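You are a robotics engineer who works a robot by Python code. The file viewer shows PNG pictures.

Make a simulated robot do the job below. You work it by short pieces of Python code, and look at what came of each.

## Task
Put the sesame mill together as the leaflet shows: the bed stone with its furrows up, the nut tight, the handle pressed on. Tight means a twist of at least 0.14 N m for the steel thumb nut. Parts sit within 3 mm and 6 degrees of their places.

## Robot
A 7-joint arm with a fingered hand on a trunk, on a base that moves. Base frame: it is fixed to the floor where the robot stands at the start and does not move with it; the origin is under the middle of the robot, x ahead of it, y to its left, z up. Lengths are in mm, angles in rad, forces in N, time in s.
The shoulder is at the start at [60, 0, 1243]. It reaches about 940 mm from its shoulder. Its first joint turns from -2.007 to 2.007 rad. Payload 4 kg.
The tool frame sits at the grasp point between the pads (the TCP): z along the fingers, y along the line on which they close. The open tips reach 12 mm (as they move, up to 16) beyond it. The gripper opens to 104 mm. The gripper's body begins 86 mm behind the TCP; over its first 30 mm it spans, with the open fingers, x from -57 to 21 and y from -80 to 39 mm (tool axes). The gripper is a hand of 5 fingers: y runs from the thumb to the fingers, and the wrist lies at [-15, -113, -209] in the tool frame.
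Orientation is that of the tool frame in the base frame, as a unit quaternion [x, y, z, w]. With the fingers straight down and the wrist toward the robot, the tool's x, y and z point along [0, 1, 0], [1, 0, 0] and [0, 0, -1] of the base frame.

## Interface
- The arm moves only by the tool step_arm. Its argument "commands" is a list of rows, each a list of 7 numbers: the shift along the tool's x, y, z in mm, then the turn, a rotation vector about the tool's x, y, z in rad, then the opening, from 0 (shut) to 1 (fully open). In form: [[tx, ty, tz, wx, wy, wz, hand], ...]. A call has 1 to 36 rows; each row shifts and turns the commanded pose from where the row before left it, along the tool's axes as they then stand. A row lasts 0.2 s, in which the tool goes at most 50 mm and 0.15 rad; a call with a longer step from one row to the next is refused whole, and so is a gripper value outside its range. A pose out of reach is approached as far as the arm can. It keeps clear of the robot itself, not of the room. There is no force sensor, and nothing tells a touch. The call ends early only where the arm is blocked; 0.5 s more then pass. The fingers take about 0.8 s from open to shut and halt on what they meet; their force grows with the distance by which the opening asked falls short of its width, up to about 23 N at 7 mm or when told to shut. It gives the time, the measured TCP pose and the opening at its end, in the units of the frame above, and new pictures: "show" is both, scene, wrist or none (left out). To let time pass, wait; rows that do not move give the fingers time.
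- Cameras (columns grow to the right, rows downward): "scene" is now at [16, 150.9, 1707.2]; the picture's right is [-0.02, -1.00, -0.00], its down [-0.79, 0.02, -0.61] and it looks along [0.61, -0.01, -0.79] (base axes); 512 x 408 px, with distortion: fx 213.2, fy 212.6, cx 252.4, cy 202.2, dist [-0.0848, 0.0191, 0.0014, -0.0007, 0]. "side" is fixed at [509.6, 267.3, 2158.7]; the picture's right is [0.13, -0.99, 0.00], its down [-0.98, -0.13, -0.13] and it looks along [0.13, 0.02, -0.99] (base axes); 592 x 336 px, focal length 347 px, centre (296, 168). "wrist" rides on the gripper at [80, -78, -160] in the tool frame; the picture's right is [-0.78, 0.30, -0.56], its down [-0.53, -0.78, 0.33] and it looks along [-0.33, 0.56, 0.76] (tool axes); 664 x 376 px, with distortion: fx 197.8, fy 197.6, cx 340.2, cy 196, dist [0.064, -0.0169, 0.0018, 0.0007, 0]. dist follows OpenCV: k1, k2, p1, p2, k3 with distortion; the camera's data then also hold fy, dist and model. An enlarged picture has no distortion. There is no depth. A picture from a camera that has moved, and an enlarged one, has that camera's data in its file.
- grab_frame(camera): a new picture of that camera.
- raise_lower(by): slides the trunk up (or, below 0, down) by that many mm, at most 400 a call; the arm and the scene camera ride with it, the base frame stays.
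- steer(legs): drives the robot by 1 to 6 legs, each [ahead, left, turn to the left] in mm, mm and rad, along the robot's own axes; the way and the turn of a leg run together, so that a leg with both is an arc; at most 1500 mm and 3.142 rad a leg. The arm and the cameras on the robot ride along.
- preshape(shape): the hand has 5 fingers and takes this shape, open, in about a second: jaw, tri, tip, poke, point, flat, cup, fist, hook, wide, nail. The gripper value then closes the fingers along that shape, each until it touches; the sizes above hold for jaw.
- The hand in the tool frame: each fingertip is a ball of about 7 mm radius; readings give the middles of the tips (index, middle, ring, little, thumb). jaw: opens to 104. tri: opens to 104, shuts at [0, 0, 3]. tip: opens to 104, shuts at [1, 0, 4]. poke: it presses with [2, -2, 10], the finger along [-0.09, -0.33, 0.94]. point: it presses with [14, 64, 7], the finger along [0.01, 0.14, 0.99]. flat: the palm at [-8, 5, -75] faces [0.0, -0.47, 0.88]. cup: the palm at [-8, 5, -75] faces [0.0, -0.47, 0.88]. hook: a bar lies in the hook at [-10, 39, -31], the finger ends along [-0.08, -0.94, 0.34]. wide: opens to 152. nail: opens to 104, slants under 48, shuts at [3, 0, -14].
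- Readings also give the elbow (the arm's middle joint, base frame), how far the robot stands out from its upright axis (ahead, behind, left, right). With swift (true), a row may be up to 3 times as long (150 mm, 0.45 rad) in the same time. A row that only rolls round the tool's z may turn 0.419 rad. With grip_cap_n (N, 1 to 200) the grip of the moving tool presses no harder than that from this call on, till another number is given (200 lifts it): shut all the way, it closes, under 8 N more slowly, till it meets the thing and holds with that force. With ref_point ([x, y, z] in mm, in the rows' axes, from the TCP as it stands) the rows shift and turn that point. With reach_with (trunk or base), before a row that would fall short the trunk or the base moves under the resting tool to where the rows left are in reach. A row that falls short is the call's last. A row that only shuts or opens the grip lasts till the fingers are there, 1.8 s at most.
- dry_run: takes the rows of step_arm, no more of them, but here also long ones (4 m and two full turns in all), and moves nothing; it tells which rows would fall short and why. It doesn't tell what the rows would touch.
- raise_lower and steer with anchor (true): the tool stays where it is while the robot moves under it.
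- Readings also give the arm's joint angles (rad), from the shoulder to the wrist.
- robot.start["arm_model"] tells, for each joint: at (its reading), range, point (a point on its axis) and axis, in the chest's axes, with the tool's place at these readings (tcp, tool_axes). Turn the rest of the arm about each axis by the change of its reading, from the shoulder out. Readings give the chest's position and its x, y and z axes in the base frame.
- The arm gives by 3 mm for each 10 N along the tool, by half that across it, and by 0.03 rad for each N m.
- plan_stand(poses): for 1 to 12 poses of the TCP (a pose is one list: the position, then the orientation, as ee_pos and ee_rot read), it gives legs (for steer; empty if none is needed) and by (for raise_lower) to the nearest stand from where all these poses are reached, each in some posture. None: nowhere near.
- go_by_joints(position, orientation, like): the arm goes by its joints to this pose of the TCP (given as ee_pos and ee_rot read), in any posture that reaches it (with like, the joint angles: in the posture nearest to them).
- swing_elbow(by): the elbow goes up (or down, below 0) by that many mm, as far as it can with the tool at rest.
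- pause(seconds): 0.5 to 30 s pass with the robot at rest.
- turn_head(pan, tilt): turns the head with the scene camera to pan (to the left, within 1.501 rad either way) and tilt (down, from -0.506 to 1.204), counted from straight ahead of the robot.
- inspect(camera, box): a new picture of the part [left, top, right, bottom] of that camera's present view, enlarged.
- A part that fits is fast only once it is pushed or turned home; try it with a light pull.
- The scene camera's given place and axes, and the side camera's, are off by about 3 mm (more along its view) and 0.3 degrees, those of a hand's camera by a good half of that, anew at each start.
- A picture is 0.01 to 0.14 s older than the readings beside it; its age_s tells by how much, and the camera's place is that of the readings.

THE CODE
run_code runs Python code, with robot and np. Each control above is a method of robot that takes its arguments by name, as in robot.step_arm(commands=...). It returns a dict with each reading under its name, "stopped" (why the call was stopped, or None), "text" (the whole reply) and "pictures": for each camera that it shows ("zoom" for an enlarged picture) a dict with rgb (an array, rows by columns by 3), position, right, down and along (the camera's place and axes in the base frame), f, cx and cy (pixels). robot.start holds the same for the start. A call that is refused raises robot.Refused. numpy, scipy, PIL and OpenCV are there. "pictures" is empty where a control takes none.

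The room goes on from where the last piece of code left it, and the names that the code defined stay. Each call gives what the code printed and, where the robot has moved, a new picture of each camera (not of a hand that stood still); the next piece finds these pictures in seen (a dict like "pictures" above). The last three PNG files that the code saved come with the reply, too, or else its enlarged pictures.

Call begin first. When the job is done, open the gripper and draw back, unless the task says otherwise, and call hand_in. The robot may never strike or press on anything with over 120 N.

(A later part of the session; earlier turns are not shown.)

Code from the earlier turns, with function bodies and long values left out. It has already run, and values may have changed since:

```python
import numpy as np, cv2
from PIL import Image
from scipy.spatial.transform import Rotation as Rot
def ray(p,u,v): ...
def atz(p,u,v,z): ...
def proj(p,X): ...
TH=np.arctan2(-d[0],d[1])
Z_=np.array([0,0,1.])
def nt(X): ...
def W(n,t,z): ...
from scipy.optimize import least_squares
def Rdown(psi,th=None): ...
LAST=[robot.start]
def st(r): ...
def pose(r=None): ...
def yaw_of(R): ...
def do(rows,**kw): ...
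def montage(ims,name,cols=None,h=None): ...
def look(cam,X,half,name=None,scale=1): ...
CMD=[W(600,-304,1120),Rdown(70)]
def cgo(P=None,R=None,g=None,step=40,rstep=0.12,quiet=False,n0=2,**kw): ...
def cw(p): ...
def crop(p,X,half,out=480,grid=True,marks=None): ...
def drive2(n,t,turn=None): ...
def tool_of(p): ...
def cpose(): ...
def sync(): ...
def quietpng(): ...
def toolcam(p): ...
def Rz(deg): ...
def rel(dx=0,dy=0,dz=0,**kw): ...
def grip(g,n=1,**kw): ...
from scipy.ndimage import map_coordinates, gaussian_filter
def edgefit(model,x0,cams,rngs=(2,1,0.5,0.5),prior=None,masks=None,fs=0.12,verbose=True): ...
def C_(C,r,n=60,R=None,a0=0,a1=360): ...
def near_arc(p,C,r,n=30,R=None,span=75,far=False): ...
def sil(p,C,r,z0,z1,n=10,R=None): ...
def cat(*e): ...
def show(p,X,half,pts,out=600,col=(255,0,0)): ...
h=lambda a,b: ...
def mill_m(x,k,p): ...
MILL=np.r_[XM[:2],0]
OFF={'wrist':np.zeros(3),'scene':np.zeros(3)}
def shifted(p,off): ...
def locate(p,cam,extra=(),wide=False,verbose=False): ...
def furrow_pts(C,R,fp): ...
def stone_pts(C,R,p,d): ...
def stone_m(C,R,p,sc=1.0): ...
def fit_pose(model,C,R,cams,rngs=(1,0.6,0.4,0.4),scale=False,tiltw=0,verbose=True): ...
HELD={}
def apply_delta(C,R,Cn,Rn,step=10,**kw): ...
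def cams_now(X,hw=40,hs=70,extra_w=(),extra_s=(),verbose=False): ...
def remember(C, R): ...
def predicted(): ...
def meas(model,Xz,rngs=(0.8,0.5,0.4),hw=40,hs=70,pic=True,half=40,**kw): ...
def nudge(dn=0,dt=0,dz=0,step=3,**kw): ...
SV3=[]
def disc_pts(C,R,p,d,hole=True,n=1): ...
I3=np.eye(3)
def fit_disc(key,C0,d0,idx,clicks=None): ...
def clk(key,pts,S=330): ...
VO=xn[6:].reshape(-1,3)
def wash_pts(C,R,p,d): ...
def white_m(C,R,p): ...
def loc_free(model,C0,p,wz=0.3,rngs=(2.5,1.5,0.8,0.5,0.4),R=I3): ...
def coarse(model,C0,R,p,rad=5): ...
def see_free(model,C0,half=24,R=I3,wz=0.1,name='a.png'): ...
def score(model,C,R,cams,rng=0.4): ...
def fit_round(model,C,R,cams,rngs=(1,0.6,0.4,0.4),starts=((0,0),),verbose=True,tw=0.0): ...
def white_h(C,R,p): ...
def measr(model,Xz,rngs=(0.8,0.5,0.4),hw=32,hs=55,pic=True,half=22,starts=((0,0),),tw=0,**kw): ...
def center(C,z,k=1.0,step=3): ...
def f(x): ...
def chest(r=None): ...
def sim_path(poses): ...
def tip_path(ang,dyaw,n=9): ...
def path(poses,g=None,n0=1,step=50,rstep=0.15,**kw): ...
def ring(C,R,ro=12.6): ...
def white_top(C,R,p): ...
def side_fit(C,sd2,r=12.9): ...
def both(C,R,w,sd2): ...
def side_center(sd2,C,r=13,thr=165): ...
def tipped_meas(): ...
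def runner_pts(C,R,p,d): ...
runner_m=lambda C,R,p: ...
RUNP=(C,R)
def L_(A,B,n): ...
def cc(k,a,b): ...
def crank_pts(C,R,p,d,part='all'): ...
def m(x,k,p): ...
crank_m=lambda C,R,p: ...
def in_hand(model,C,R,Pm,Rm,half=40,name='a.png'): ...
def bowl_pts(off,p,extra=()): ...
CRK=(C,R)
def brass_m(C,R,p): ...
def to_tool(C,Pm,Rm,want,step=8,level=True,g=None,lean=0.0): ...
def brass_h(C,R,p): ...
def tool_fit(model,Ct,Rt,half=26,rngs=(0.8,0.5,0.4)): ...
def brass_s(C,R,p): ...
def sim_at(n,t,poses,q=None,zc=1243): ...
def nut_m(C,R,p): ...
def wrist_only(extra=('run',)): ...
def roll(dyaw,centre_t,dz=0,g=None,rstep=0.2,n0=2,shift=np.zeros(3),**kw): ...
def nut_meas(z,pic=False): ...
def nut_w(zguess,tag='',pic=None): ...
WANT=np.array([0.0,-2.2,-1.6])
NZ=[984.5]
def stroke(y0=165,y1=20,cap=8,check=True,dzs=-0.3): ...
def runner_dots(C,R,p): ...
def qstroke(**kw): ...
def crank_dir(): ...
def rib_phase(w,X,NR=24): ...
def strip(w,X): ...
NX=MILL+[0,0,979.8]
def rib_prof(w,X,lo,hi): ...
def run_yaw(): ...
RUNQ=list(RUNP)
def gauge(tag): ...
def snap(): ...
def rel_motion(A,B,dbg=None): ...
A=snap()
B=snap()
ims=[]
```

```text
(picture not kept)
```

```python
roll(150-yaw_of(CMD[1]),WANT,rstep=0.2,n0=1); roll(-10,WANT,n0=3)
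W2=np.array([0.2,-1.7,-1.7])
for k in range(4):
    X,Ct=nut_w(NZ[0],'  open'); e=Ct-W2
    if np.linalg.norm(e)<0.6: break
    rel(*(e*0.8),n0=3,quiet=True)
ims=[]; gauge('open')
do([[0,0,0,0,0,0,0.0]]*2,grip_cap_n=7); do([[0,0,0,0,0,0,0.0]]*3,grip_cap_n=40)
gauge('grip'); print('cmd',yaw_of(CMD[1]))
for d in (8,6,4,4):
    roll(-d,W2,n0=2); x=gauge('turn'); print('   lag deg %.2f'%(yaw_of(HELD['R'])-yaw_of(CMD[1])))
A=snap()
do([[0,0,0,0,0,0,0.3],[0,0,0,0,0,0,0.42],[0,0,0,0,0,0,0.42],[0,0,0,0,0,0,0.42]])
B=snap(); print('read',yaw_of(tool_of(A)[1]),yaw_of(tool_of(B)[1])); rel_motion(A,B); gauge('open')
montage([Image.fromarray(i).resize((1260,87),Image.LANCZOS) for i in ims],'a.png',1)
```

```text
open t 521.6 yaw 140 nut free [  0.27  -0.99 981.34] on axis [  0.16   0.02 979.81] in tool [ 0.68 -2.93 -1.04] ow [ 0.08  0.31 -0.83] w 44.2
  open t 522.5 yaw 140 nut free [  0.28  -0.96 981.31] on axis [  0.17   0.02 979.84] in tool [ 0.31 -1.69 -1.78] ow [-0.37  0.41  0.23] w 44.2
open t 522.5 hand 140.2 runner 86.17 nut in tool [ 1.01 -2.34 -3.17] ow [-0.38  0.41  0.22] [[8.2, 28.9, 3.4], [-7.8, 27.7, 4.2], [0.0, -30.4, 3.0]] 44.2
grip t 525.6 hand 140.2 runner 86.03 nut in tool [ 0.59 -1.78 -1.51] ow [-0.58  0.39  0.38] [[8.9, 15.0, 4.1], [-8.8, 13.4, 2.9], [1.5, -21.4, 2.9]] 17.8
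cmd 140.0
turn t 526.5 hand 132.3 runner 86.19 nut in tool [-0.37 -2.1  -2.19] ow [-1.26 -0.72 -0.45] [[8.9, 15.0, 4.1], [-9.9, 15.6, 4.3], [-2.0, -21.3, 2.9]] 17.6
   lag deg 0.32
turn t 527.6 hand 126.5 runner 85.99 nut in tool [-0.76 -2.09 -2.03] ow [-0.27  0.88 -0.38] [[9.8, 13.1, 3.7], [-9.6, 15.3, 4.1], [-3.8, -21.7, 3.0]] 16.8
   lag deg 0.55
turn t 528.4 hand 122.6 runner 85.89 nut in tool [-0.91 -2.53 -2.28] ow [-0.5   1.85  0.11] [[9.2, 13.5, 3.6], [-7.6, 14.4, 3.5], [-3.5, -20.7, 1.8]] 17.0
   lag deg 0.61
turn t 529.2 hand 119.0 runner 86.06 nut in tool [-0.66 -2.55 -2.3 ] ow [-0.04  0.15 -0.47] [[9.0, 14.1, 3.8], [-7.6, 14.4, 3.5], [-3.6, -21.0, 2.8]] 17.1
   lag deg 0.95
read 119.02197689391022 118.2835206998077
  moved [0.84 0.12 0.35] turned mrad [  1.66  -0.69 -13.61] pts [ 6 11 15 24] med px 1.092
open t 531.1 hand 118.2 runner 86.10 nut in tool [ 0.5  -2.52 -2.4 ] ow [-1.08  0.02  0.14] [[9.5, 29.4, 4.1], [-9.4, 29.2, 4.0], [-1.5, -29.2, 3.3]] 43.7
at 531 s; pictures: scene, wrist, side, a.png
```

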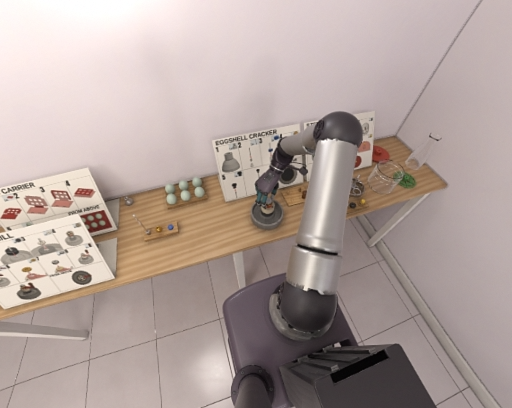

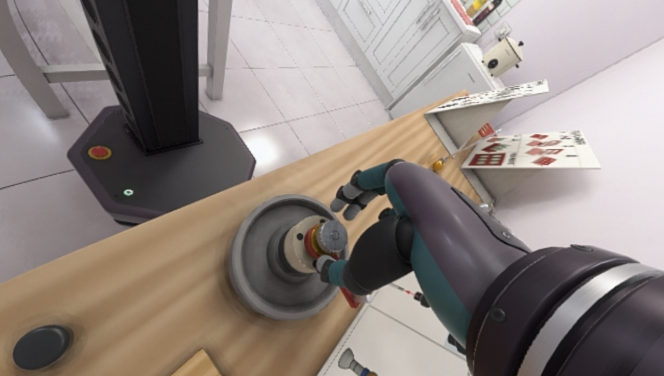

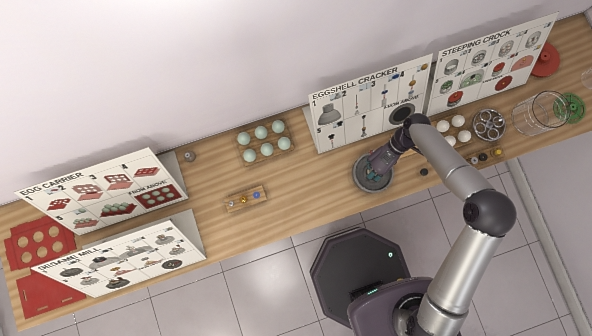

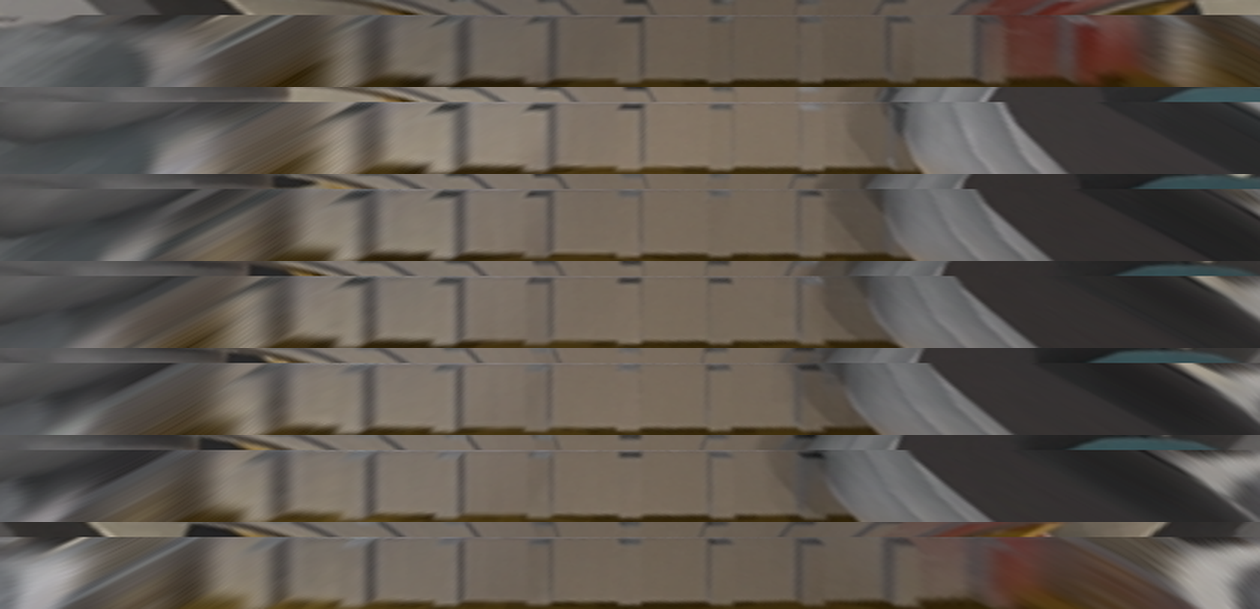

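```python
nudge(0,0,40,step=12)
cgo(MILL+W(45,-20,1050),Rdown(100),g=0.7,step=25)
w,s_=cams_now(MILL+W(35,0,960),62,80,extra_s=('run',),extra_w=('run',))
def crank_arm(C,R,p):
    X,Tn=crank_m(C,R,p); L=(X-C)@R; k=(L[:,0]>19)|(L[:,2]<-5); X=X.copy(); Tn=Tn.copy(); X[~k]=X[k][0]; Tn[~k]=Tn[k][0]; return X,Tn
C,R=fit_pose(crank_arm,*CRK,[w,s_],(1.5,1,0.6,0.4,0.4)); CRK2=(C,R)
PIN0=C+R@[65.9,0,16.9]; print('pin',nt(PIN0-MILL))
montage([show(p,PIN0-[0,0,10],22,crank_m(C,R,p)[0],450) for p in(w,s_)],'b.png')
HN=W(671,-523,859.4)
HV=[cw(d['handle']) for d in SV3[:4]]
cgo(W(600,-430,1040),Rdown(90),step=30)
drive2(165,-330); sync(); st(robot.turn_head(pan=-0.45,tilt=0.95))
cgo(W(600,-600,960),Rdown(100),step=25); HV.append(cw(look('wrist',HN+[0,0,22],36)))
cgo(W(640,-420,960),Rdown(-20+90),step=25); HV.append(cw(look('wrist',HN+[0,0,22],36)))
HS=look('scene',HN+[0,0,22],55)
montage([crop(p,HN+[0,0,22],34,450)[0] for p in HV[3:]+[HS]],'a.png',4)
```

```text
t 532.6 tcp [ 628.79 -307.61 1018.1 ] err [7.74 1.12 3.28] roterr mrad [-9.  5.  2.] w 43.7 
t 533.7 tcp [ 682.6  -327.61 1054.6 ] err [9.22 3.13 4.6 ] roterr mrad [-7.  5.  6.] w 71.8 
offs [-1.4  -0.18  0.11] [-0.91  2.06 -2.18] tcp [  52.49  -18.42 1053.45] ee [  54.22  -16.87 1054.6 ] cmd [  45.  -20. 1050.]
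  edges 335 inl 304 med 0.002
  rel mill [  0.01  -1.18 959.68] tilt mrad [-0. -3.] yaw -3.78 []
pin [ 65.77  -5.58 976.58]
t 535.2 tcp [ 607.2  -429.67 1042.7 ] err [7.2  0.33 2.7 ] roterr mrad [-3.  3.  9.] w 71.8 
robot at [ 166.84 -331.26    0.  ] -0.007838847236224022 None
tcp [ 646.43 -544.42 1042.7 ] err [5.43 2.92 2.7 ]
t 540.3 tcp [ 599.43 -600.51  959.1 ] err [-0.57 -0.51 -0.9 ] roterr mrad [-2. -2. -1.] w 71.8 
t 542.4 tcp [ 637.26 -421.21  959.8 ] err [-2.74 -1.21 -0.2 ] roterr mrad [-2.  1.  4.] w 71.8
at 542 s; pictures: scene, wrist, side, b.png, a.png
```

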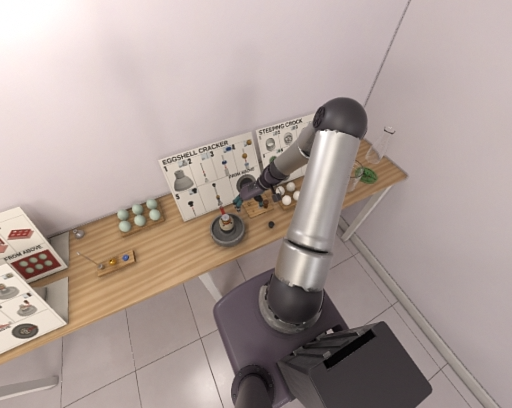

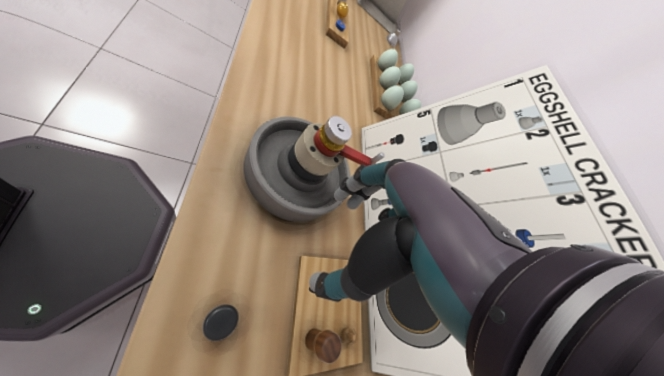

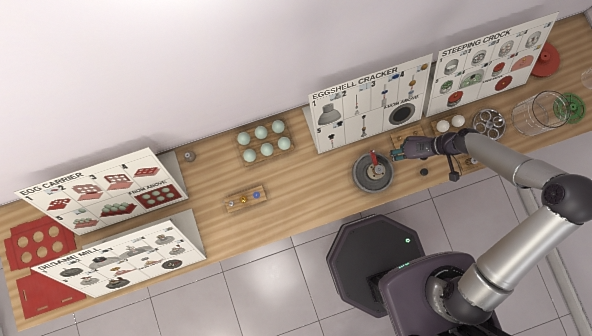

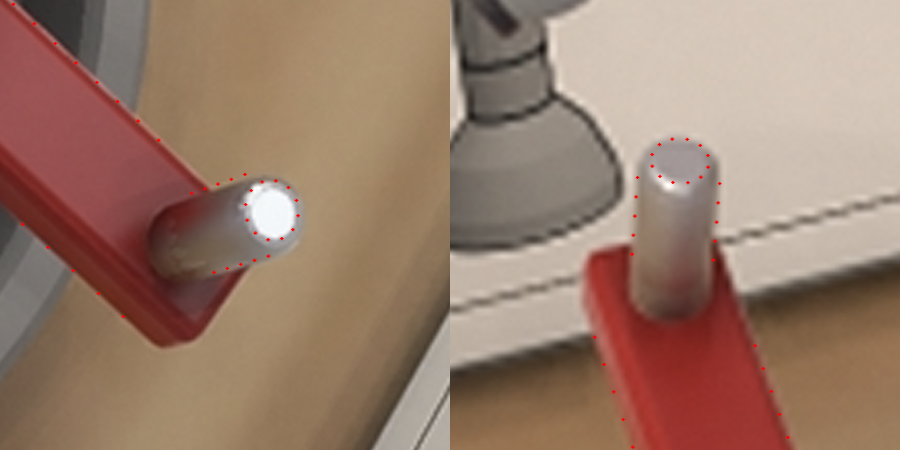

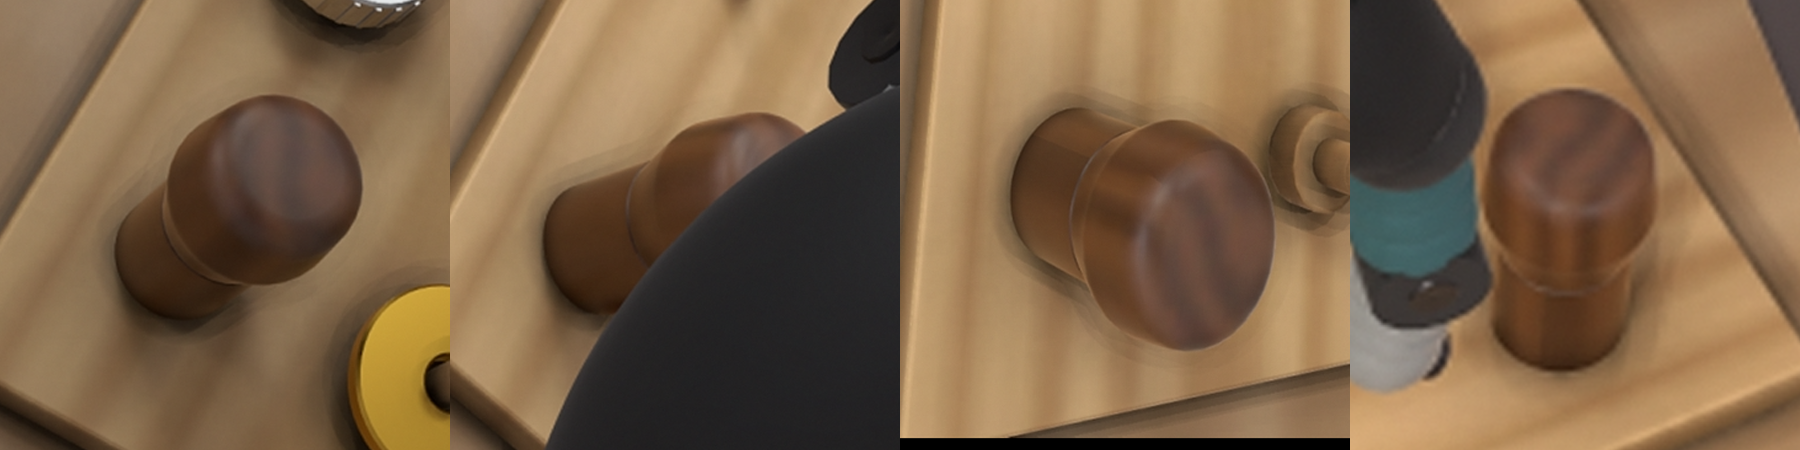

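```python
def handle_pts(C,R,p,d):
    """C = centre of the underside"""
    r0,z1,r1,r2,z2,r3,z3,r4,z4=d; z=R[:,2]
    rings=[(r1,z1),(r2,z2),(r3,z3),((r3+r4)/2+0.8,(z3+z4)/2+0.8),(r4,z4)]
    v=C+z*z2-p['position']; v/=np.linalg.norm(v); e1=z-v*(z@v); e1/=np.linalg.norm(e1); e2=np.cross(v,e1)
    X=[];Tn=[]
    for a in np.radians(np.linspace(-125,125,50)):
        nn=np.cos(a)*e1+np.sin(a)*e2; h_=nn-z*(nn@z); hl=np.linalg.norm(h_); h_/=hl
        sv=np.array([r*hl+zz*(nn@z) for r,zz in rings]); wt=np.exp((sv-sv.max())/0.03); wt/=wt.sum()
        r,zz=wt@np.array(rings); X.append(C+z*zz+h_*r); Tn.append(np.cross(v,nn))
    return cat((np.array(X),np.array(Tn)),sil(p,C,r0,1.5,11,7,R),near_arc(p,C+z*0.4,r0,30,R,75),near_arc(p,C+z*z1,r1,20,R,60))
cams=[HV[0],HV[1],HV[2],HV[3],HV[4],HV[5],HS]
d0=[10,22,11,13,32,12,42,8,46]
offs=[VO[0],VO[1],VO[2],VO[3]]+[coarse(lambda C,R,p:handle_pts(C,R,p,d0),HN,I3,p,4)-HN for p in cams[4:]]
def m(x,k,p): return handle_pts(np.r_[x[:2],859.4]+x[11+3*k:14+3*k],I3,p,x[2:11])
x=edgefit(m,np.r_[HN[:2],d0,np.ravel(offs)],cams,rngs=(2,1.5,1,0.7,0.5,0.4),prior=lambda x:np.r_[(x[11:23]-np.ravel(offs[:4]))*0.5,x[23:29]*0.15,x[29:]*0.03,(x[2:11]-d0)*0.03])
print(nt(np.r_[x[:2],859.4]),x[2:11],[nt(a) for a in x[11:].reshape(-1,3)])
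montage([show(p,HN+[0,0,24],30,m(x,k,p)[0],400) for k,p in enumerate(cams)],'a.png',4)
```

```text
edges 695 inl 638 med 0.048
[ 671.74 -522.29  859.4 ] [10.52 20.68 10.09 13.31 32.36 12.24 42.24  8.18 45.14] [array([ 0.12, -0.86, -0.24]), array([0.09, 0.99, 0.92]), array([ 0.63, -0.57, -1.11]), array([-0.83,  0.61,  0.69]), array([ 0.33,  0.64, -0.05]), array([ 1.34,  0.48, -1.62]), array([ 1.74, -0.66, -5.72])]
at 542 s; pictures: a.png
```

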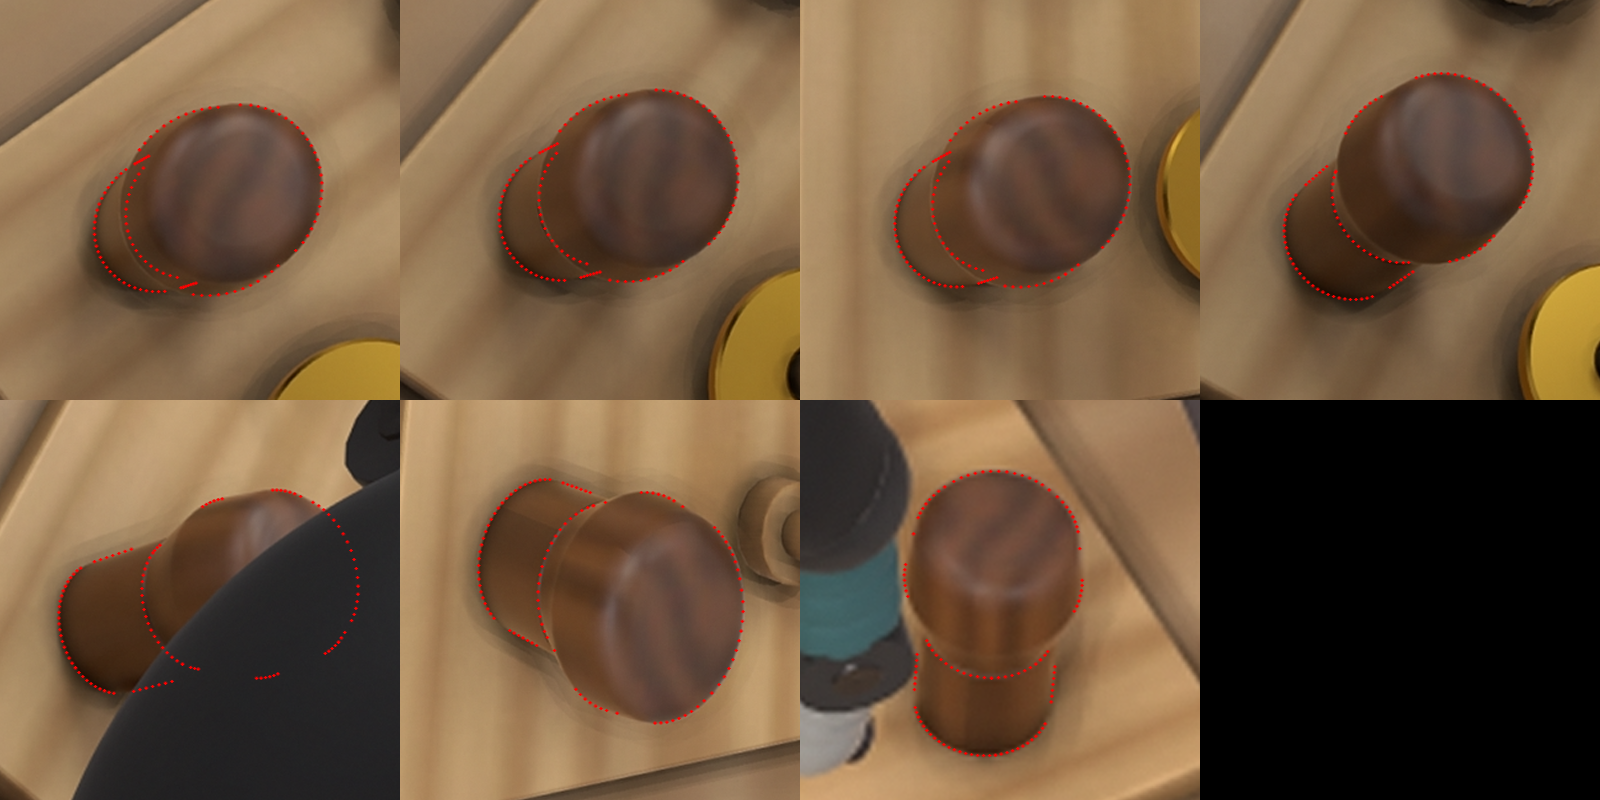

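```python
HD=x[2:11].copy(); HN=np.r_[x[:2],859.4]; handle_m=lambda C,R,p:handle_pts(C,R,p,HD)
cgo(HN+W(0,20,120),Rdown(100),g=0.42,step=25)
cgo(HN+[0,0,75],step=15)
def see_h(C0):
    w0=look('wrist',C0+[0,0,22],34); Pm,Rm=tool_of(w0); p=cw(w0)
    C=loc_free(handle_m,coarse(handle_m,C0,I3,p,4),p,0.1,(0.8,0.5,0.4))
    print('seen at',nt(C),'tcp',nt(Pm),'in tool',Rm.T@(C-Pm))
    montage([show(p,C+[0,0,22],34,handle_m(C,I3,p)[0][::2],450),look('scene',C+[0,0,30],70)['rgb']],'a.png',2,450)
    return C,Pm,Rm
C,Pm,Rm=see_h(HN)
to_tool(C,Pm,Rm,(0,-1,45),step=10,lean=-0.02)
C,Pm,Rm=see_h(C)
for k in range(3):
    to_tool(C,Pm,Rm,(0,-2.2,18.5),step=8,level=False)
    C,Pm,Rm=see_h(C); e=Rm.T@(C-Pm)-[0,-2.2,18.5]
    if abs(e[2])<1.5 and np.hypot(*e[:2])<0.8: break
```

```text
t 544.0 tcp [ 671.95 -502.04  979.1 ] err [ 0.2   0.25 -0.3 ] roterr mrad [ 0.  2. -1.] w 42.9 
t 545.3 tcp [ 669.36 -521.5   931.9 ] err [-2.39  0.79 -2.5 ] roterr mrad [3. 4. 1.] w 42.9 
  edges 113 inl 109 med 0.057
seen at [ 671.42 -522.02  858.23] tcp [ 669.93 -521.65  931.78] in tool [-1.6  -0.62 73.55]
t 546.6 tcp [ 672.31 -521.62  904.6 ] err [-0.91  0.95 -1.26] roterr mrad [-1.  5. -3.] w 42.9 
  edges 113 inl 109 med 0.061
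seen at [ 671.58 -522.24  859.76] tcp [ 671.18 -521.96  905.67] in tool [-0.42 -1.26 45.89]
t 548.1 tcp [ 672.93 -520.81  877.6 ] err [-0.4   0.23 -0.89] roterr mrad [-1.  5. -3.] w 42.9 
  edges 112 inl 108 med 0.049
seen at [ 672.43 -522.02  857.47] tcp [ 673.33 -521.93  876.67] in tool [ 0.89 -0.34 19.2 ]
t 549.0 tcp [ 673.33 -519.34  877.9 ] err [1.19 0.01 0.07] roterr mrad [-1.  5. -3.] w 42.9 
  edges 112 inl 100 med 0.041
seen at [ 672.42 -521.26  858.05] tcp [ 672.57 -518.84  876.61] in tool [ 0.53 -2.72 18.51]
at 549 s; pictures: scene, wrist, side, a.png
```

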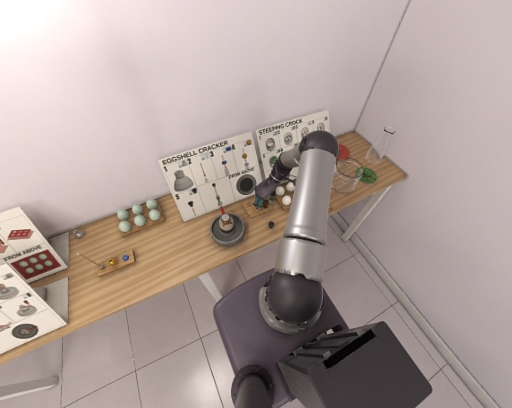

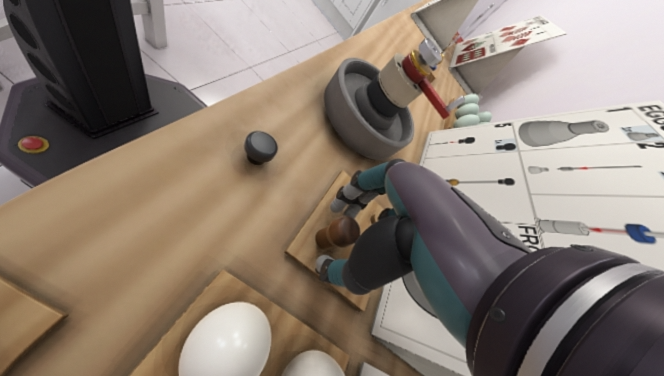

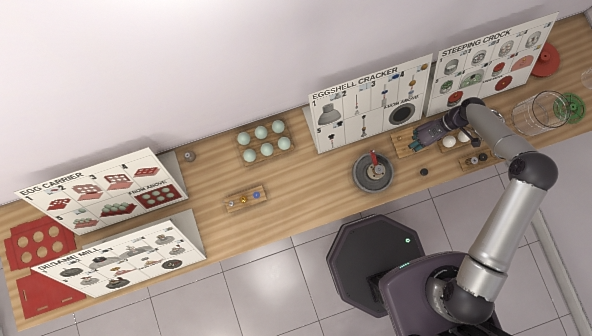

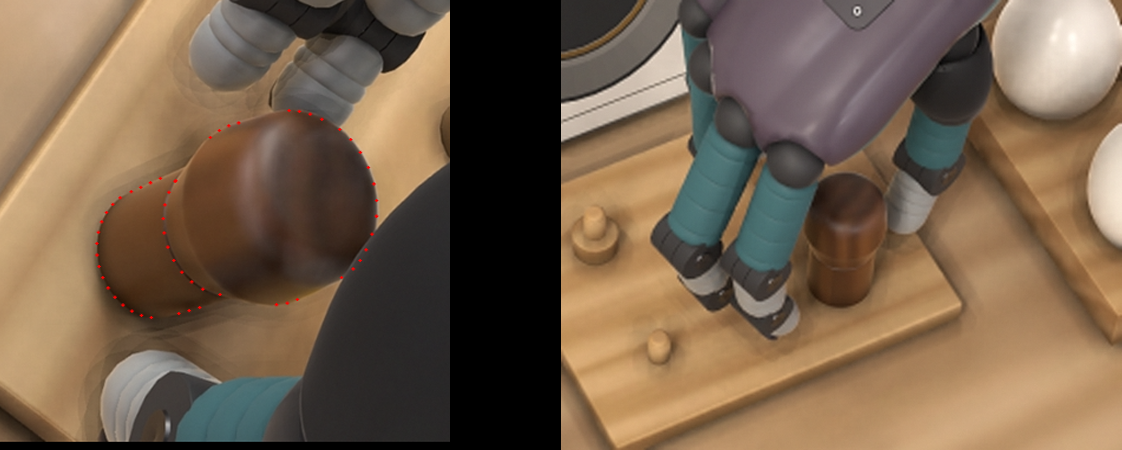

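```python
grip(0.0,2,grip_cap_n=6); grip(0.0,1,grip_cap_n=10)
def h_tool(Ct,Rt,rngs=(1.2,0.8,0.5,0.4)):
    Pm,Rm=cpose(); p=toolcam(look('wrist',Pm+Rm@[0,-2,-4],34))
    def m(x,k,p): return handle_m(x[:3],Rot.from_rotvec([x[3]/20,x[4]/20,0]).as_matrix()@Rt,p)
    x=edgefit(m,np.r_[Ct,0,0],[p],rngs,verbose=False,prior=lambda x:np.r_[(x[:3]-Ct)*0.1,x[3:5]*0.1]); R=Rot.from_rotvec([x[3]/20,x[4]/20,0]).as_matrix()@Rt
    print('t',LAST[0]['t'],'in tool',x[:3],(R[:2,2]*1000).round(0),'w',LAST[0]['width'],[LAST[0]['fingertips'][i] for i in(0,1,4)])
    return x[:3],R,crop(p,np.array([0,-2,-4.]),32,420,marks=[(handle_m(x[:3],R,p)[0][::2],(255,0,0))])[0]
Ct,Rt,i0=h_tool(Rm.T@(C-Pm),Rm.T@I3)
nudge(0,0,14,step=2.5)
Ct,Rt,i1=h_tool(Ct,Rt)
nudge(0,0,30,step=8)
Ct,Rt,i2=h_tool(Ct,Rt)
montage([i0,i1,i2,look('scene',pose()[0]-[0,0,15],60)['rgb'][:,50:-50]],'a.png',4,400)
```

```text
grip 0.0 w 14.5 tips [8.6, 12.0, 3.8] [-8.3, 11.2, 4.2] [0.5, -17.1, 3.2]
grip 0.0 w 13.4 tips [8.7, 12.6, 4.5] [-9.2, 10.3, 3.0] [0.5, -17.1, 3.2]
t 551.9 in tool [ 0.64 -2.1  16.97] [46. 25.] w 13.4 [[8.7, 12.6, 4.5], [-9.2, 10.3, 3.0], [0.5, -17.1, 3.2]]
t 553.8 tcp [ 670.87 -519.57  891.1 ] err [-1.27 -0.22 -0.73] roterr mrad [-1.  5. -3.] w 13.4 
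t 553.8 in tool [ 0.68 -2.34 16.68] [48. 26.] w 13.4 [[8.7, 12.6, 4.5], [-9.2, 10.3, 3.0], [0.5, -17.1, 3.2]]
t 555.3 tcp [ 671.22 -518.41  920.  ] err [-0.91  0.94 -1.83] roterr mrad [-1.  5. -3.] w 11.8 
t 555.3 in tool [ 0.44 -1.47 18.43] [44. 13.] w 11.8 [[8.7, 12.6, 4.5], [-9.2, 10.3, 3.0], [1.3, -17.7, 2.9]]
at 555 s; pictures: scene, wrist, side, a.png
```

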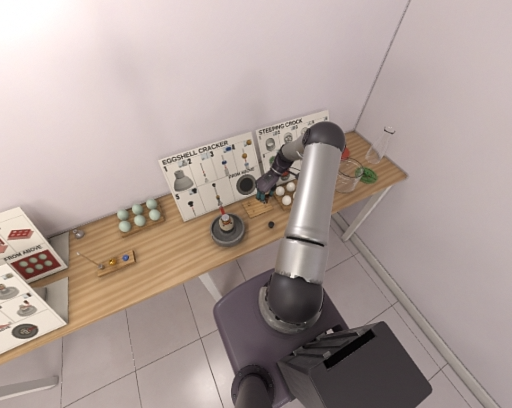

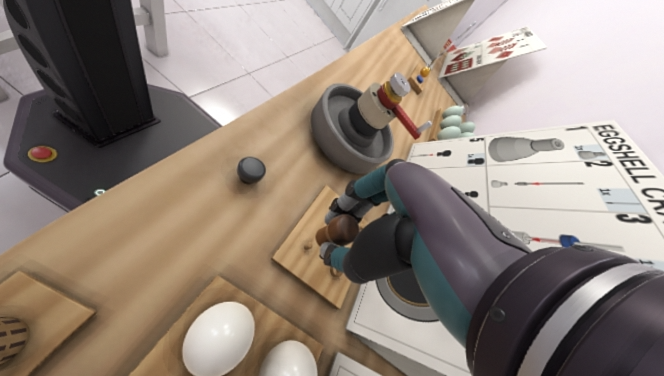

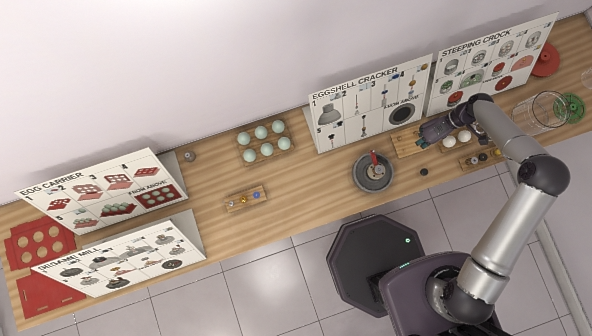

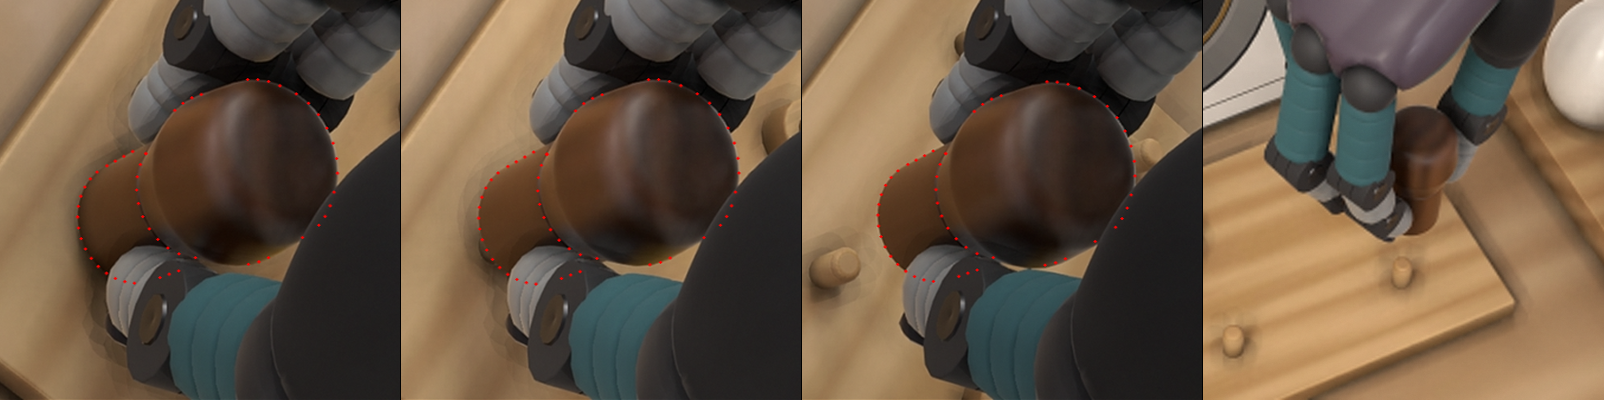

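```python
nudge(0,0,110,step=30)
Pm,Rm=cpose(); HELD['P'],HELD['R']=Pm,Rm; HELD['Ct'],HELD['Rt']=np.array([0.55,-2.0,17.6]),Rt; C,R=predicted()
dR=Rz(90-yaw_of(Rm))@Rot.from_rotvec(np.cross(R[:,2],Z_)).as_matrix()
Pn=CMD[0]+(PIN0+[0,0,35]+dR@(Pm-C)-Pm)
path([(Pn,dR@CMD[1]),(Pn-[0,0,17],dR@CMD[1])],step=30,n0=3)
OFF['wrist']=np.zeros(3); RUNP=(RUNP[0],Rz(np.degrees(TH)+86.2))
b=look('scene',MILL+[0,0,915],100); locate(b,'scene',('run',),wide=True,verbose=True)
def pin_pts(C,R,p,zmin=-19,top=True):
    e=[sil(p,C,4,zmin,-2.5,8),near_arc(p,C-[0,0,20.9],4,10,None,70)]
    if top: e.append(C_(C,2.8,14))
    A=Rz(np.degrees(TH)-3.8); e+=[L_(C+A@[-30,s_*6.7,-21.3],C+A@[-8,s_*6.7,-21.3],8) for s_ in(-1,1)]
    return cat(*e)
def h_meas(pic=True,rngs=(1.0,0.7,0.5,0.4),starts=((0,0),),verbose=False):
    a=cw(look('wrist',MILL+[0,0,915],90)); ow=locate(a,'wrist',('run',),verbose=verbose)
    os_=locate(look('scene',MILL+[0,0,915],100),'scene',('run',),verbose=verbose)
    Pm,Rm=cpose(); HELD['P'],HELD['R']=Pm-ow,Rm; C,R=predicted()
    w=shifted(cw(look('wrist',C+[0,0,8],44)),ow); s_=shifted(look('scene',C+[0,0,5],55),os_)
    C,R=fit_round(handle_m,C,R,[w,s_],rngs,starts,verbose=False); remember(C,R); HELD['cams']=(w,s_)
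    print('  tcp-pin',nt(HELD['P']-PIN0),'foot-pin',nt(C-PIN0),'tilt',(nt(R[:,2])[:2]*1000).round(0),'ow',nt(ow),'os',nt(os_),'w',LAST[0]['width'])
    if pic: montage([show(p,C+[0,0,8],40,[(handle_m(C,R,p)[0][::2],(255,0,0)),(pin_pts(PIN0,I3,p)[0],(0,255,0))],600) for p in(w,s_)],'a.png')
    else: quietpng()
    return C,R
C,R=h_meas(rngs=(1.5,1,0.7,0.5,0.4),verbose=True)
```

```text
t 556.8 tcp [ 671.27 -518.99 1030.4 ] err [-0.87  0.36 -1.43] roterr mrad [-2.  3. -3.] w 11.7 
t 560.0 tcp [ 695.34 -316.06 1012.3 ] err [ 0.25 -0.41 -0.97] w 12.5 [8.7, 12.6, 4.5] [-7.7, 10.0, 4.8] [1.3, -17.7, 2.9] 
  edges 368 inl 339 med 0.055
  edges 371 inl 327 med 0.051
  edges 369 inl 339 med 0.058
  in tool [ 0.78 -1.79 17.33] [54.  6.]
  tcp-pin [ 1.19 -0.04 36.78] foot-pin [-0.26 -1.64 19.47] tilt [-15.  -5.] ow [-0.75 -0.4  -0.25] os [-1.07  1.6  -1.34] w 12.5
at 560 s; pictures: scene, wrist, side, a.png
```

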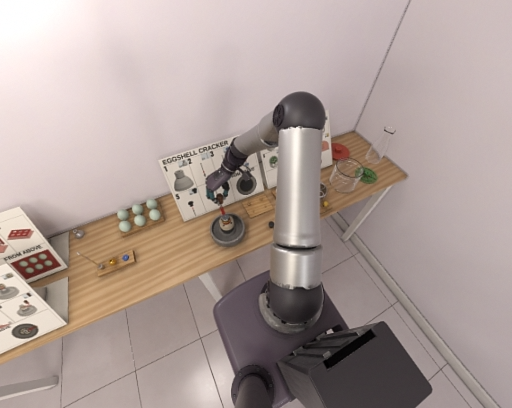

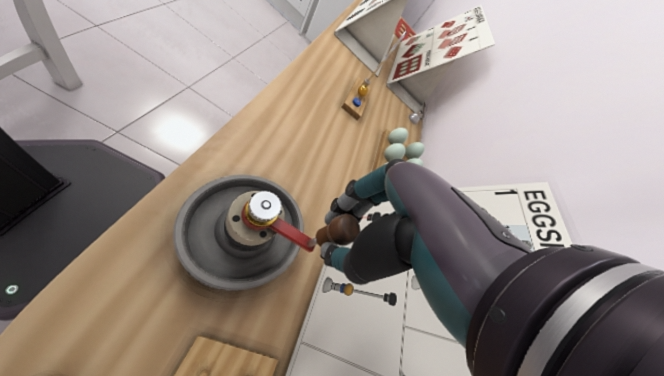

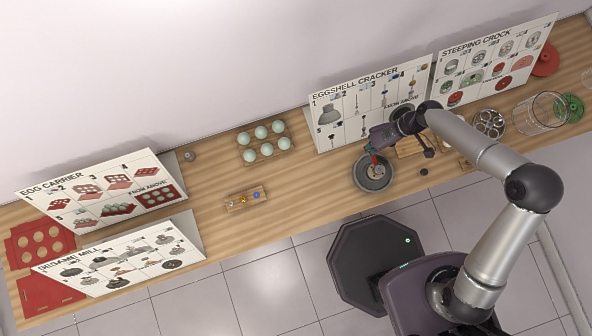

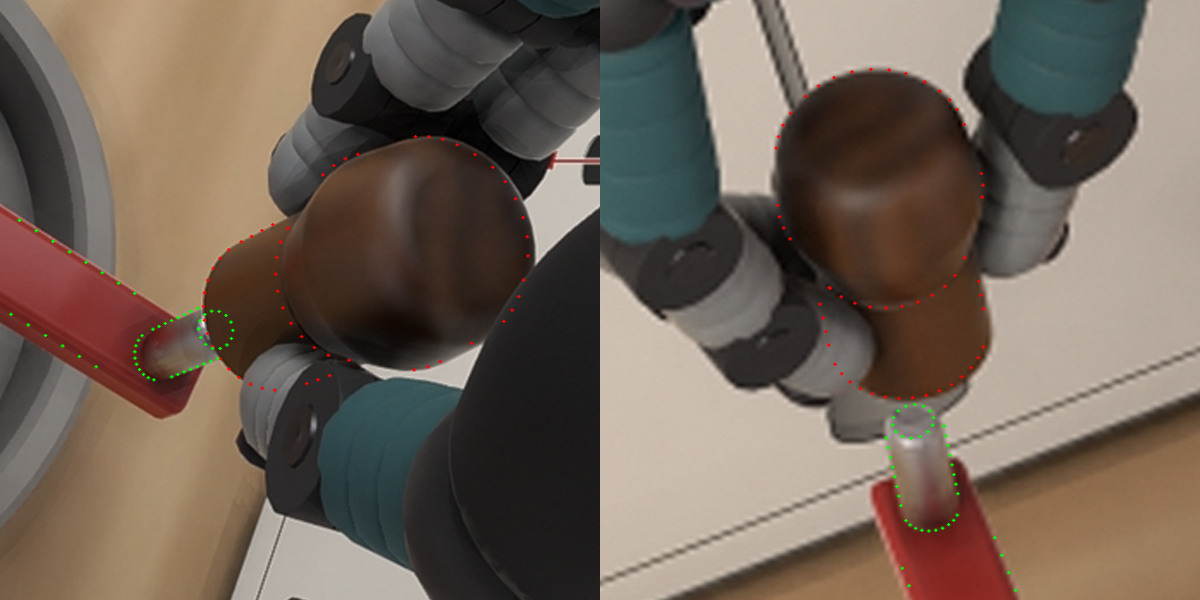

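```python
apply_delta(C,R,PIN0+[0,0,3],Rot.from_rotvec(np.cross(R[:,2],Z_)*0.8).as_matrix()@R,step=5)
C,R=h_meas(pic=False)
for k in range(3):
    b=nt(C-PIN0)
    if np.hypot(*b[:2])<0.5 and b[2]<2: break
    nudge(-b[0],-b[1],1.0-b[2],step=1.5); C,R=h_meas(pic=False)
b=nt(C-PIN0)
if np.hypot(*b[:2])<0.9:
    nudge(-b[0]*.7,-b[1]*.7,-3.5-b[2],step=1); C,R=h_meas()
```

```text
t 561.5 tcp [ 694.66 -314.95  997.2 ] err [-0.89 -1.    0.42] roterr mrad [ 1. -3.  1.] w 12.5 
  in tool [ 1.04 -2.05 17.05] [28. 24.]
  tcp-pin [ 0.98  1.36 20.39] foot-pin [-0.91 -0.54  3.4 ] tilt [22. 15.] ow [ 0.73  0.78 -1.34] os [-1.03  1.67 -1.21] w 12.5
t 562.6 tcp [ 694.83 -313.02  994.2 ] err [-1.63  0.38 -0.17] roterr mrad [ 1. -3.  1.] w 12.5 
  in tool [ 0.96 -2.   17.16] [29. 25.]
  tcp-pin [ 1.38  2.25 18.06] foot-pin [-0.45  0.4   0.96] tilt [23. 16.] ow [-1.46  0.4   0.24] os [-1.02  1.68 -1.32] w 12.5
t 563.5 tcp [ 695.55 -313.82  993.7 ] err [-1.36 -0.02 -0.72] roterr mrad [ 1. -3.  1.] w 12.5 
  in tool [ 1.04 -2.08 16.86] [31. 22.]
  tcp-pin [ 1.96  2.44 18.22] foot-pin [0.09 0.49 1.42] tilt [19. 14.] ow [-0.35 -0.91 -0.85] os [-1.05  1.66 -1.29] w 12.5
t 565.2 tcp [ 696.71 -314.17  990.9 ] err [-0.13 -0.03  1.41] roterr mrad [ 1. -3.  1.] w 11.2 
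  in tool [ 0.29 -1.92 17.14] [91. 10.]
  tcp-pin [ 1.8   2.09 13.84] foot-pin [ 0.67  0.29 -3.28] tilt [-42.   3.] ow [-0.92 -1.   -0.59] os [-1.07  1.7  -1.28] w 11.2
at 565 s; pictures: scene, wrist, side, z.png, a.png
```

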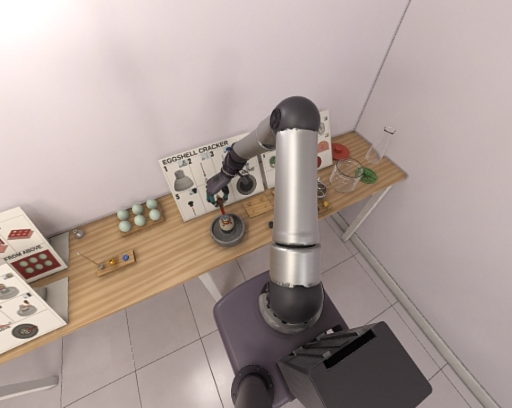

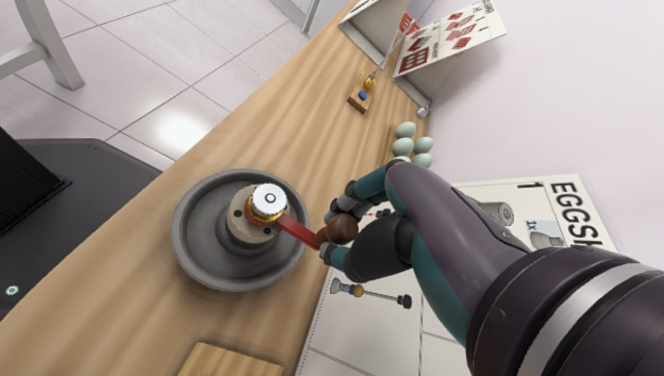

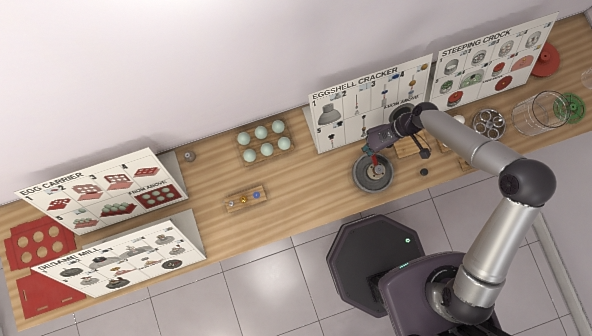

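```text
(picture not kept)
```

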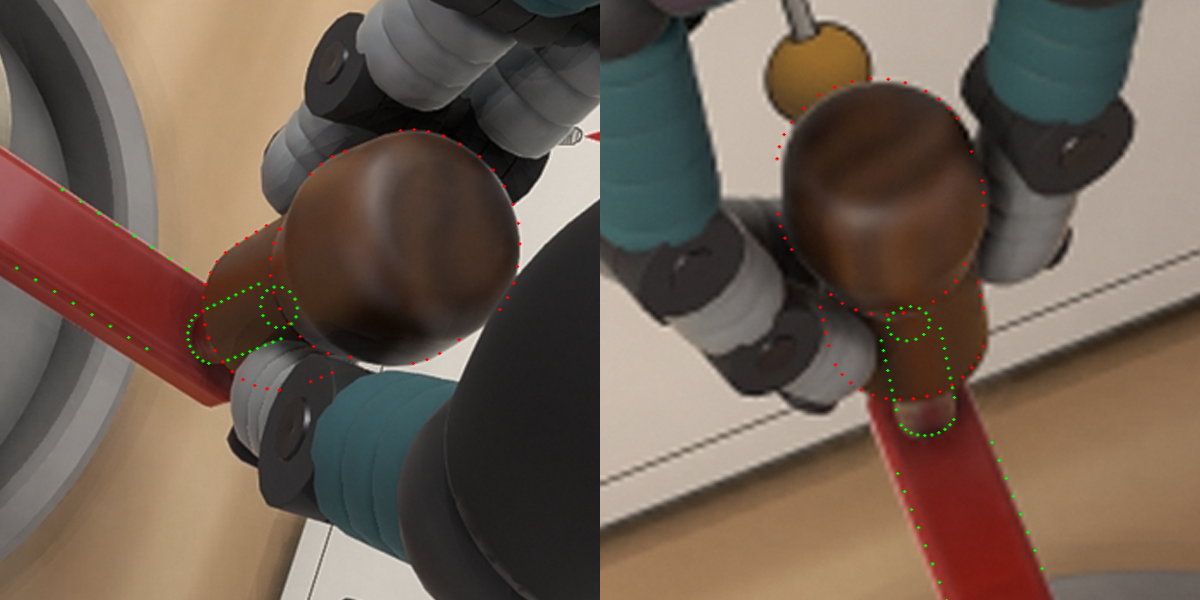

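```python
for k in range(6):
    g_=nt(C+14*R[:,2]-PIN0); z0=C[2]
    f_=nt(C-PIN0); top=nt(C+30*R[:,2]-PIN0)
    nudge(-0.5*g_[0]-0.25*top[0],-0.5*g_[1]-0.25*top[1],-3,step=1)
    C,R=h_meas(rngs=(1.5,1,0.7,0.5,0.4))
    if z0-C[2]<1.5 or C[2]<PIN0[2]-19 or np.hypot(*R[:2,2])>0.1: break
```

```text
t 566.7 tcp [ 695.28 -314.14  986.2 ] err [-1.67  0.27 -0.29] roterr mrad [ 1. -3.  1.] w 11.2 
  in tool [ 1.02 -1.86 17.66] [45. 11.]
  tcp-pin [2.09 0.62 9.86] foot-pin [ 0.18 -1.07 -7.75] tilt [6. 1.] ow [-0.87  1.47  0.34] os [-1.02  1.69 -1.34] w 11.2
t 568.2 tcp [ 695.9  -312.66  983.3 ] err [-0.83  0.97 -0.19] roterr mrad [ 1. -3.  1.] w 10.5 
  in tool [ 0.71 -1.98 17.63] [61. 21.]
  tcp-pin [1.77 2.49 6.91] foot-pin [  0.18   0.65 -10.68] tilt [-10.  13.] ow [-1.12 -0.12 -1.75] os [-1.05  1.69 -1.25] w 10.5
t 569.7 tcp [ 696.89 -314.49  980.3 ] err [ 0.15 -0.19 -0.19] roterr mrad [ 1. -3.  1.] w 11.3 
  in tool [ 0.29 -1.69 17.45] [43. 29.]
  tcp-pin [2.3  1.53 4.46] foot-pin [  1.12  -0.04 -12.96] tilt [ 8. 22.] ow [-0.96 -0.31 -0.64] os [-1.04  1.67 -1.25] w 11.3
t 571.3 tcp [ 694.08 -314.55  977.  ] err [-1.71  0.04 -0.49] roterr mrad [ 1. -3.  1.] w 12.2 
  in tool [ 0.12 -1.75 17.45] [53. 30.]
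  tcp-pin [1.03 1.3  1.08] foot-pin [  0.03  -0.3  -16.36] tilt [-2. 21.] ow [-0.54  0.14 -0.61] os [-1.08  1.69 -1.22] w 12.2
t 572.7 tcp [ 695.19 -313.65  975.3 ] err [-0.61  1.02  0.81] roterr mrad [ 1. -3.  1.] w 12.8 
  in tool [ 0.45 -2.3  17.35] [25. 43.]
  tcp-pin [ 0.81  1.62 -1.35] foot-pin [ -0.51  -0.54 -18.67] tilt [25. 35.] ow [-0.04 -0.5  -0.41] os [-1.07  1.69 -1.24] w 12.8
t 574.4 tcp [ 695.51 -315.7   971.6 ] err [-0.3  -0.94  0.11] roterr mrad [ 1. -3.  1.] w 12.8 
  in tool [ 0.   -1.81 17.28] [31. 13.]
  tcp-pin [ 1.04  0.93 -4.64] foot-pin [  0.17  -0.74 -21.91] tilt [20.  5.] ow [-0.78  0.89 -1.11] os [-1.1   1.67 -1.23] w 12.8
at 574 s; pictures: scene, wrist, side, a.png
```

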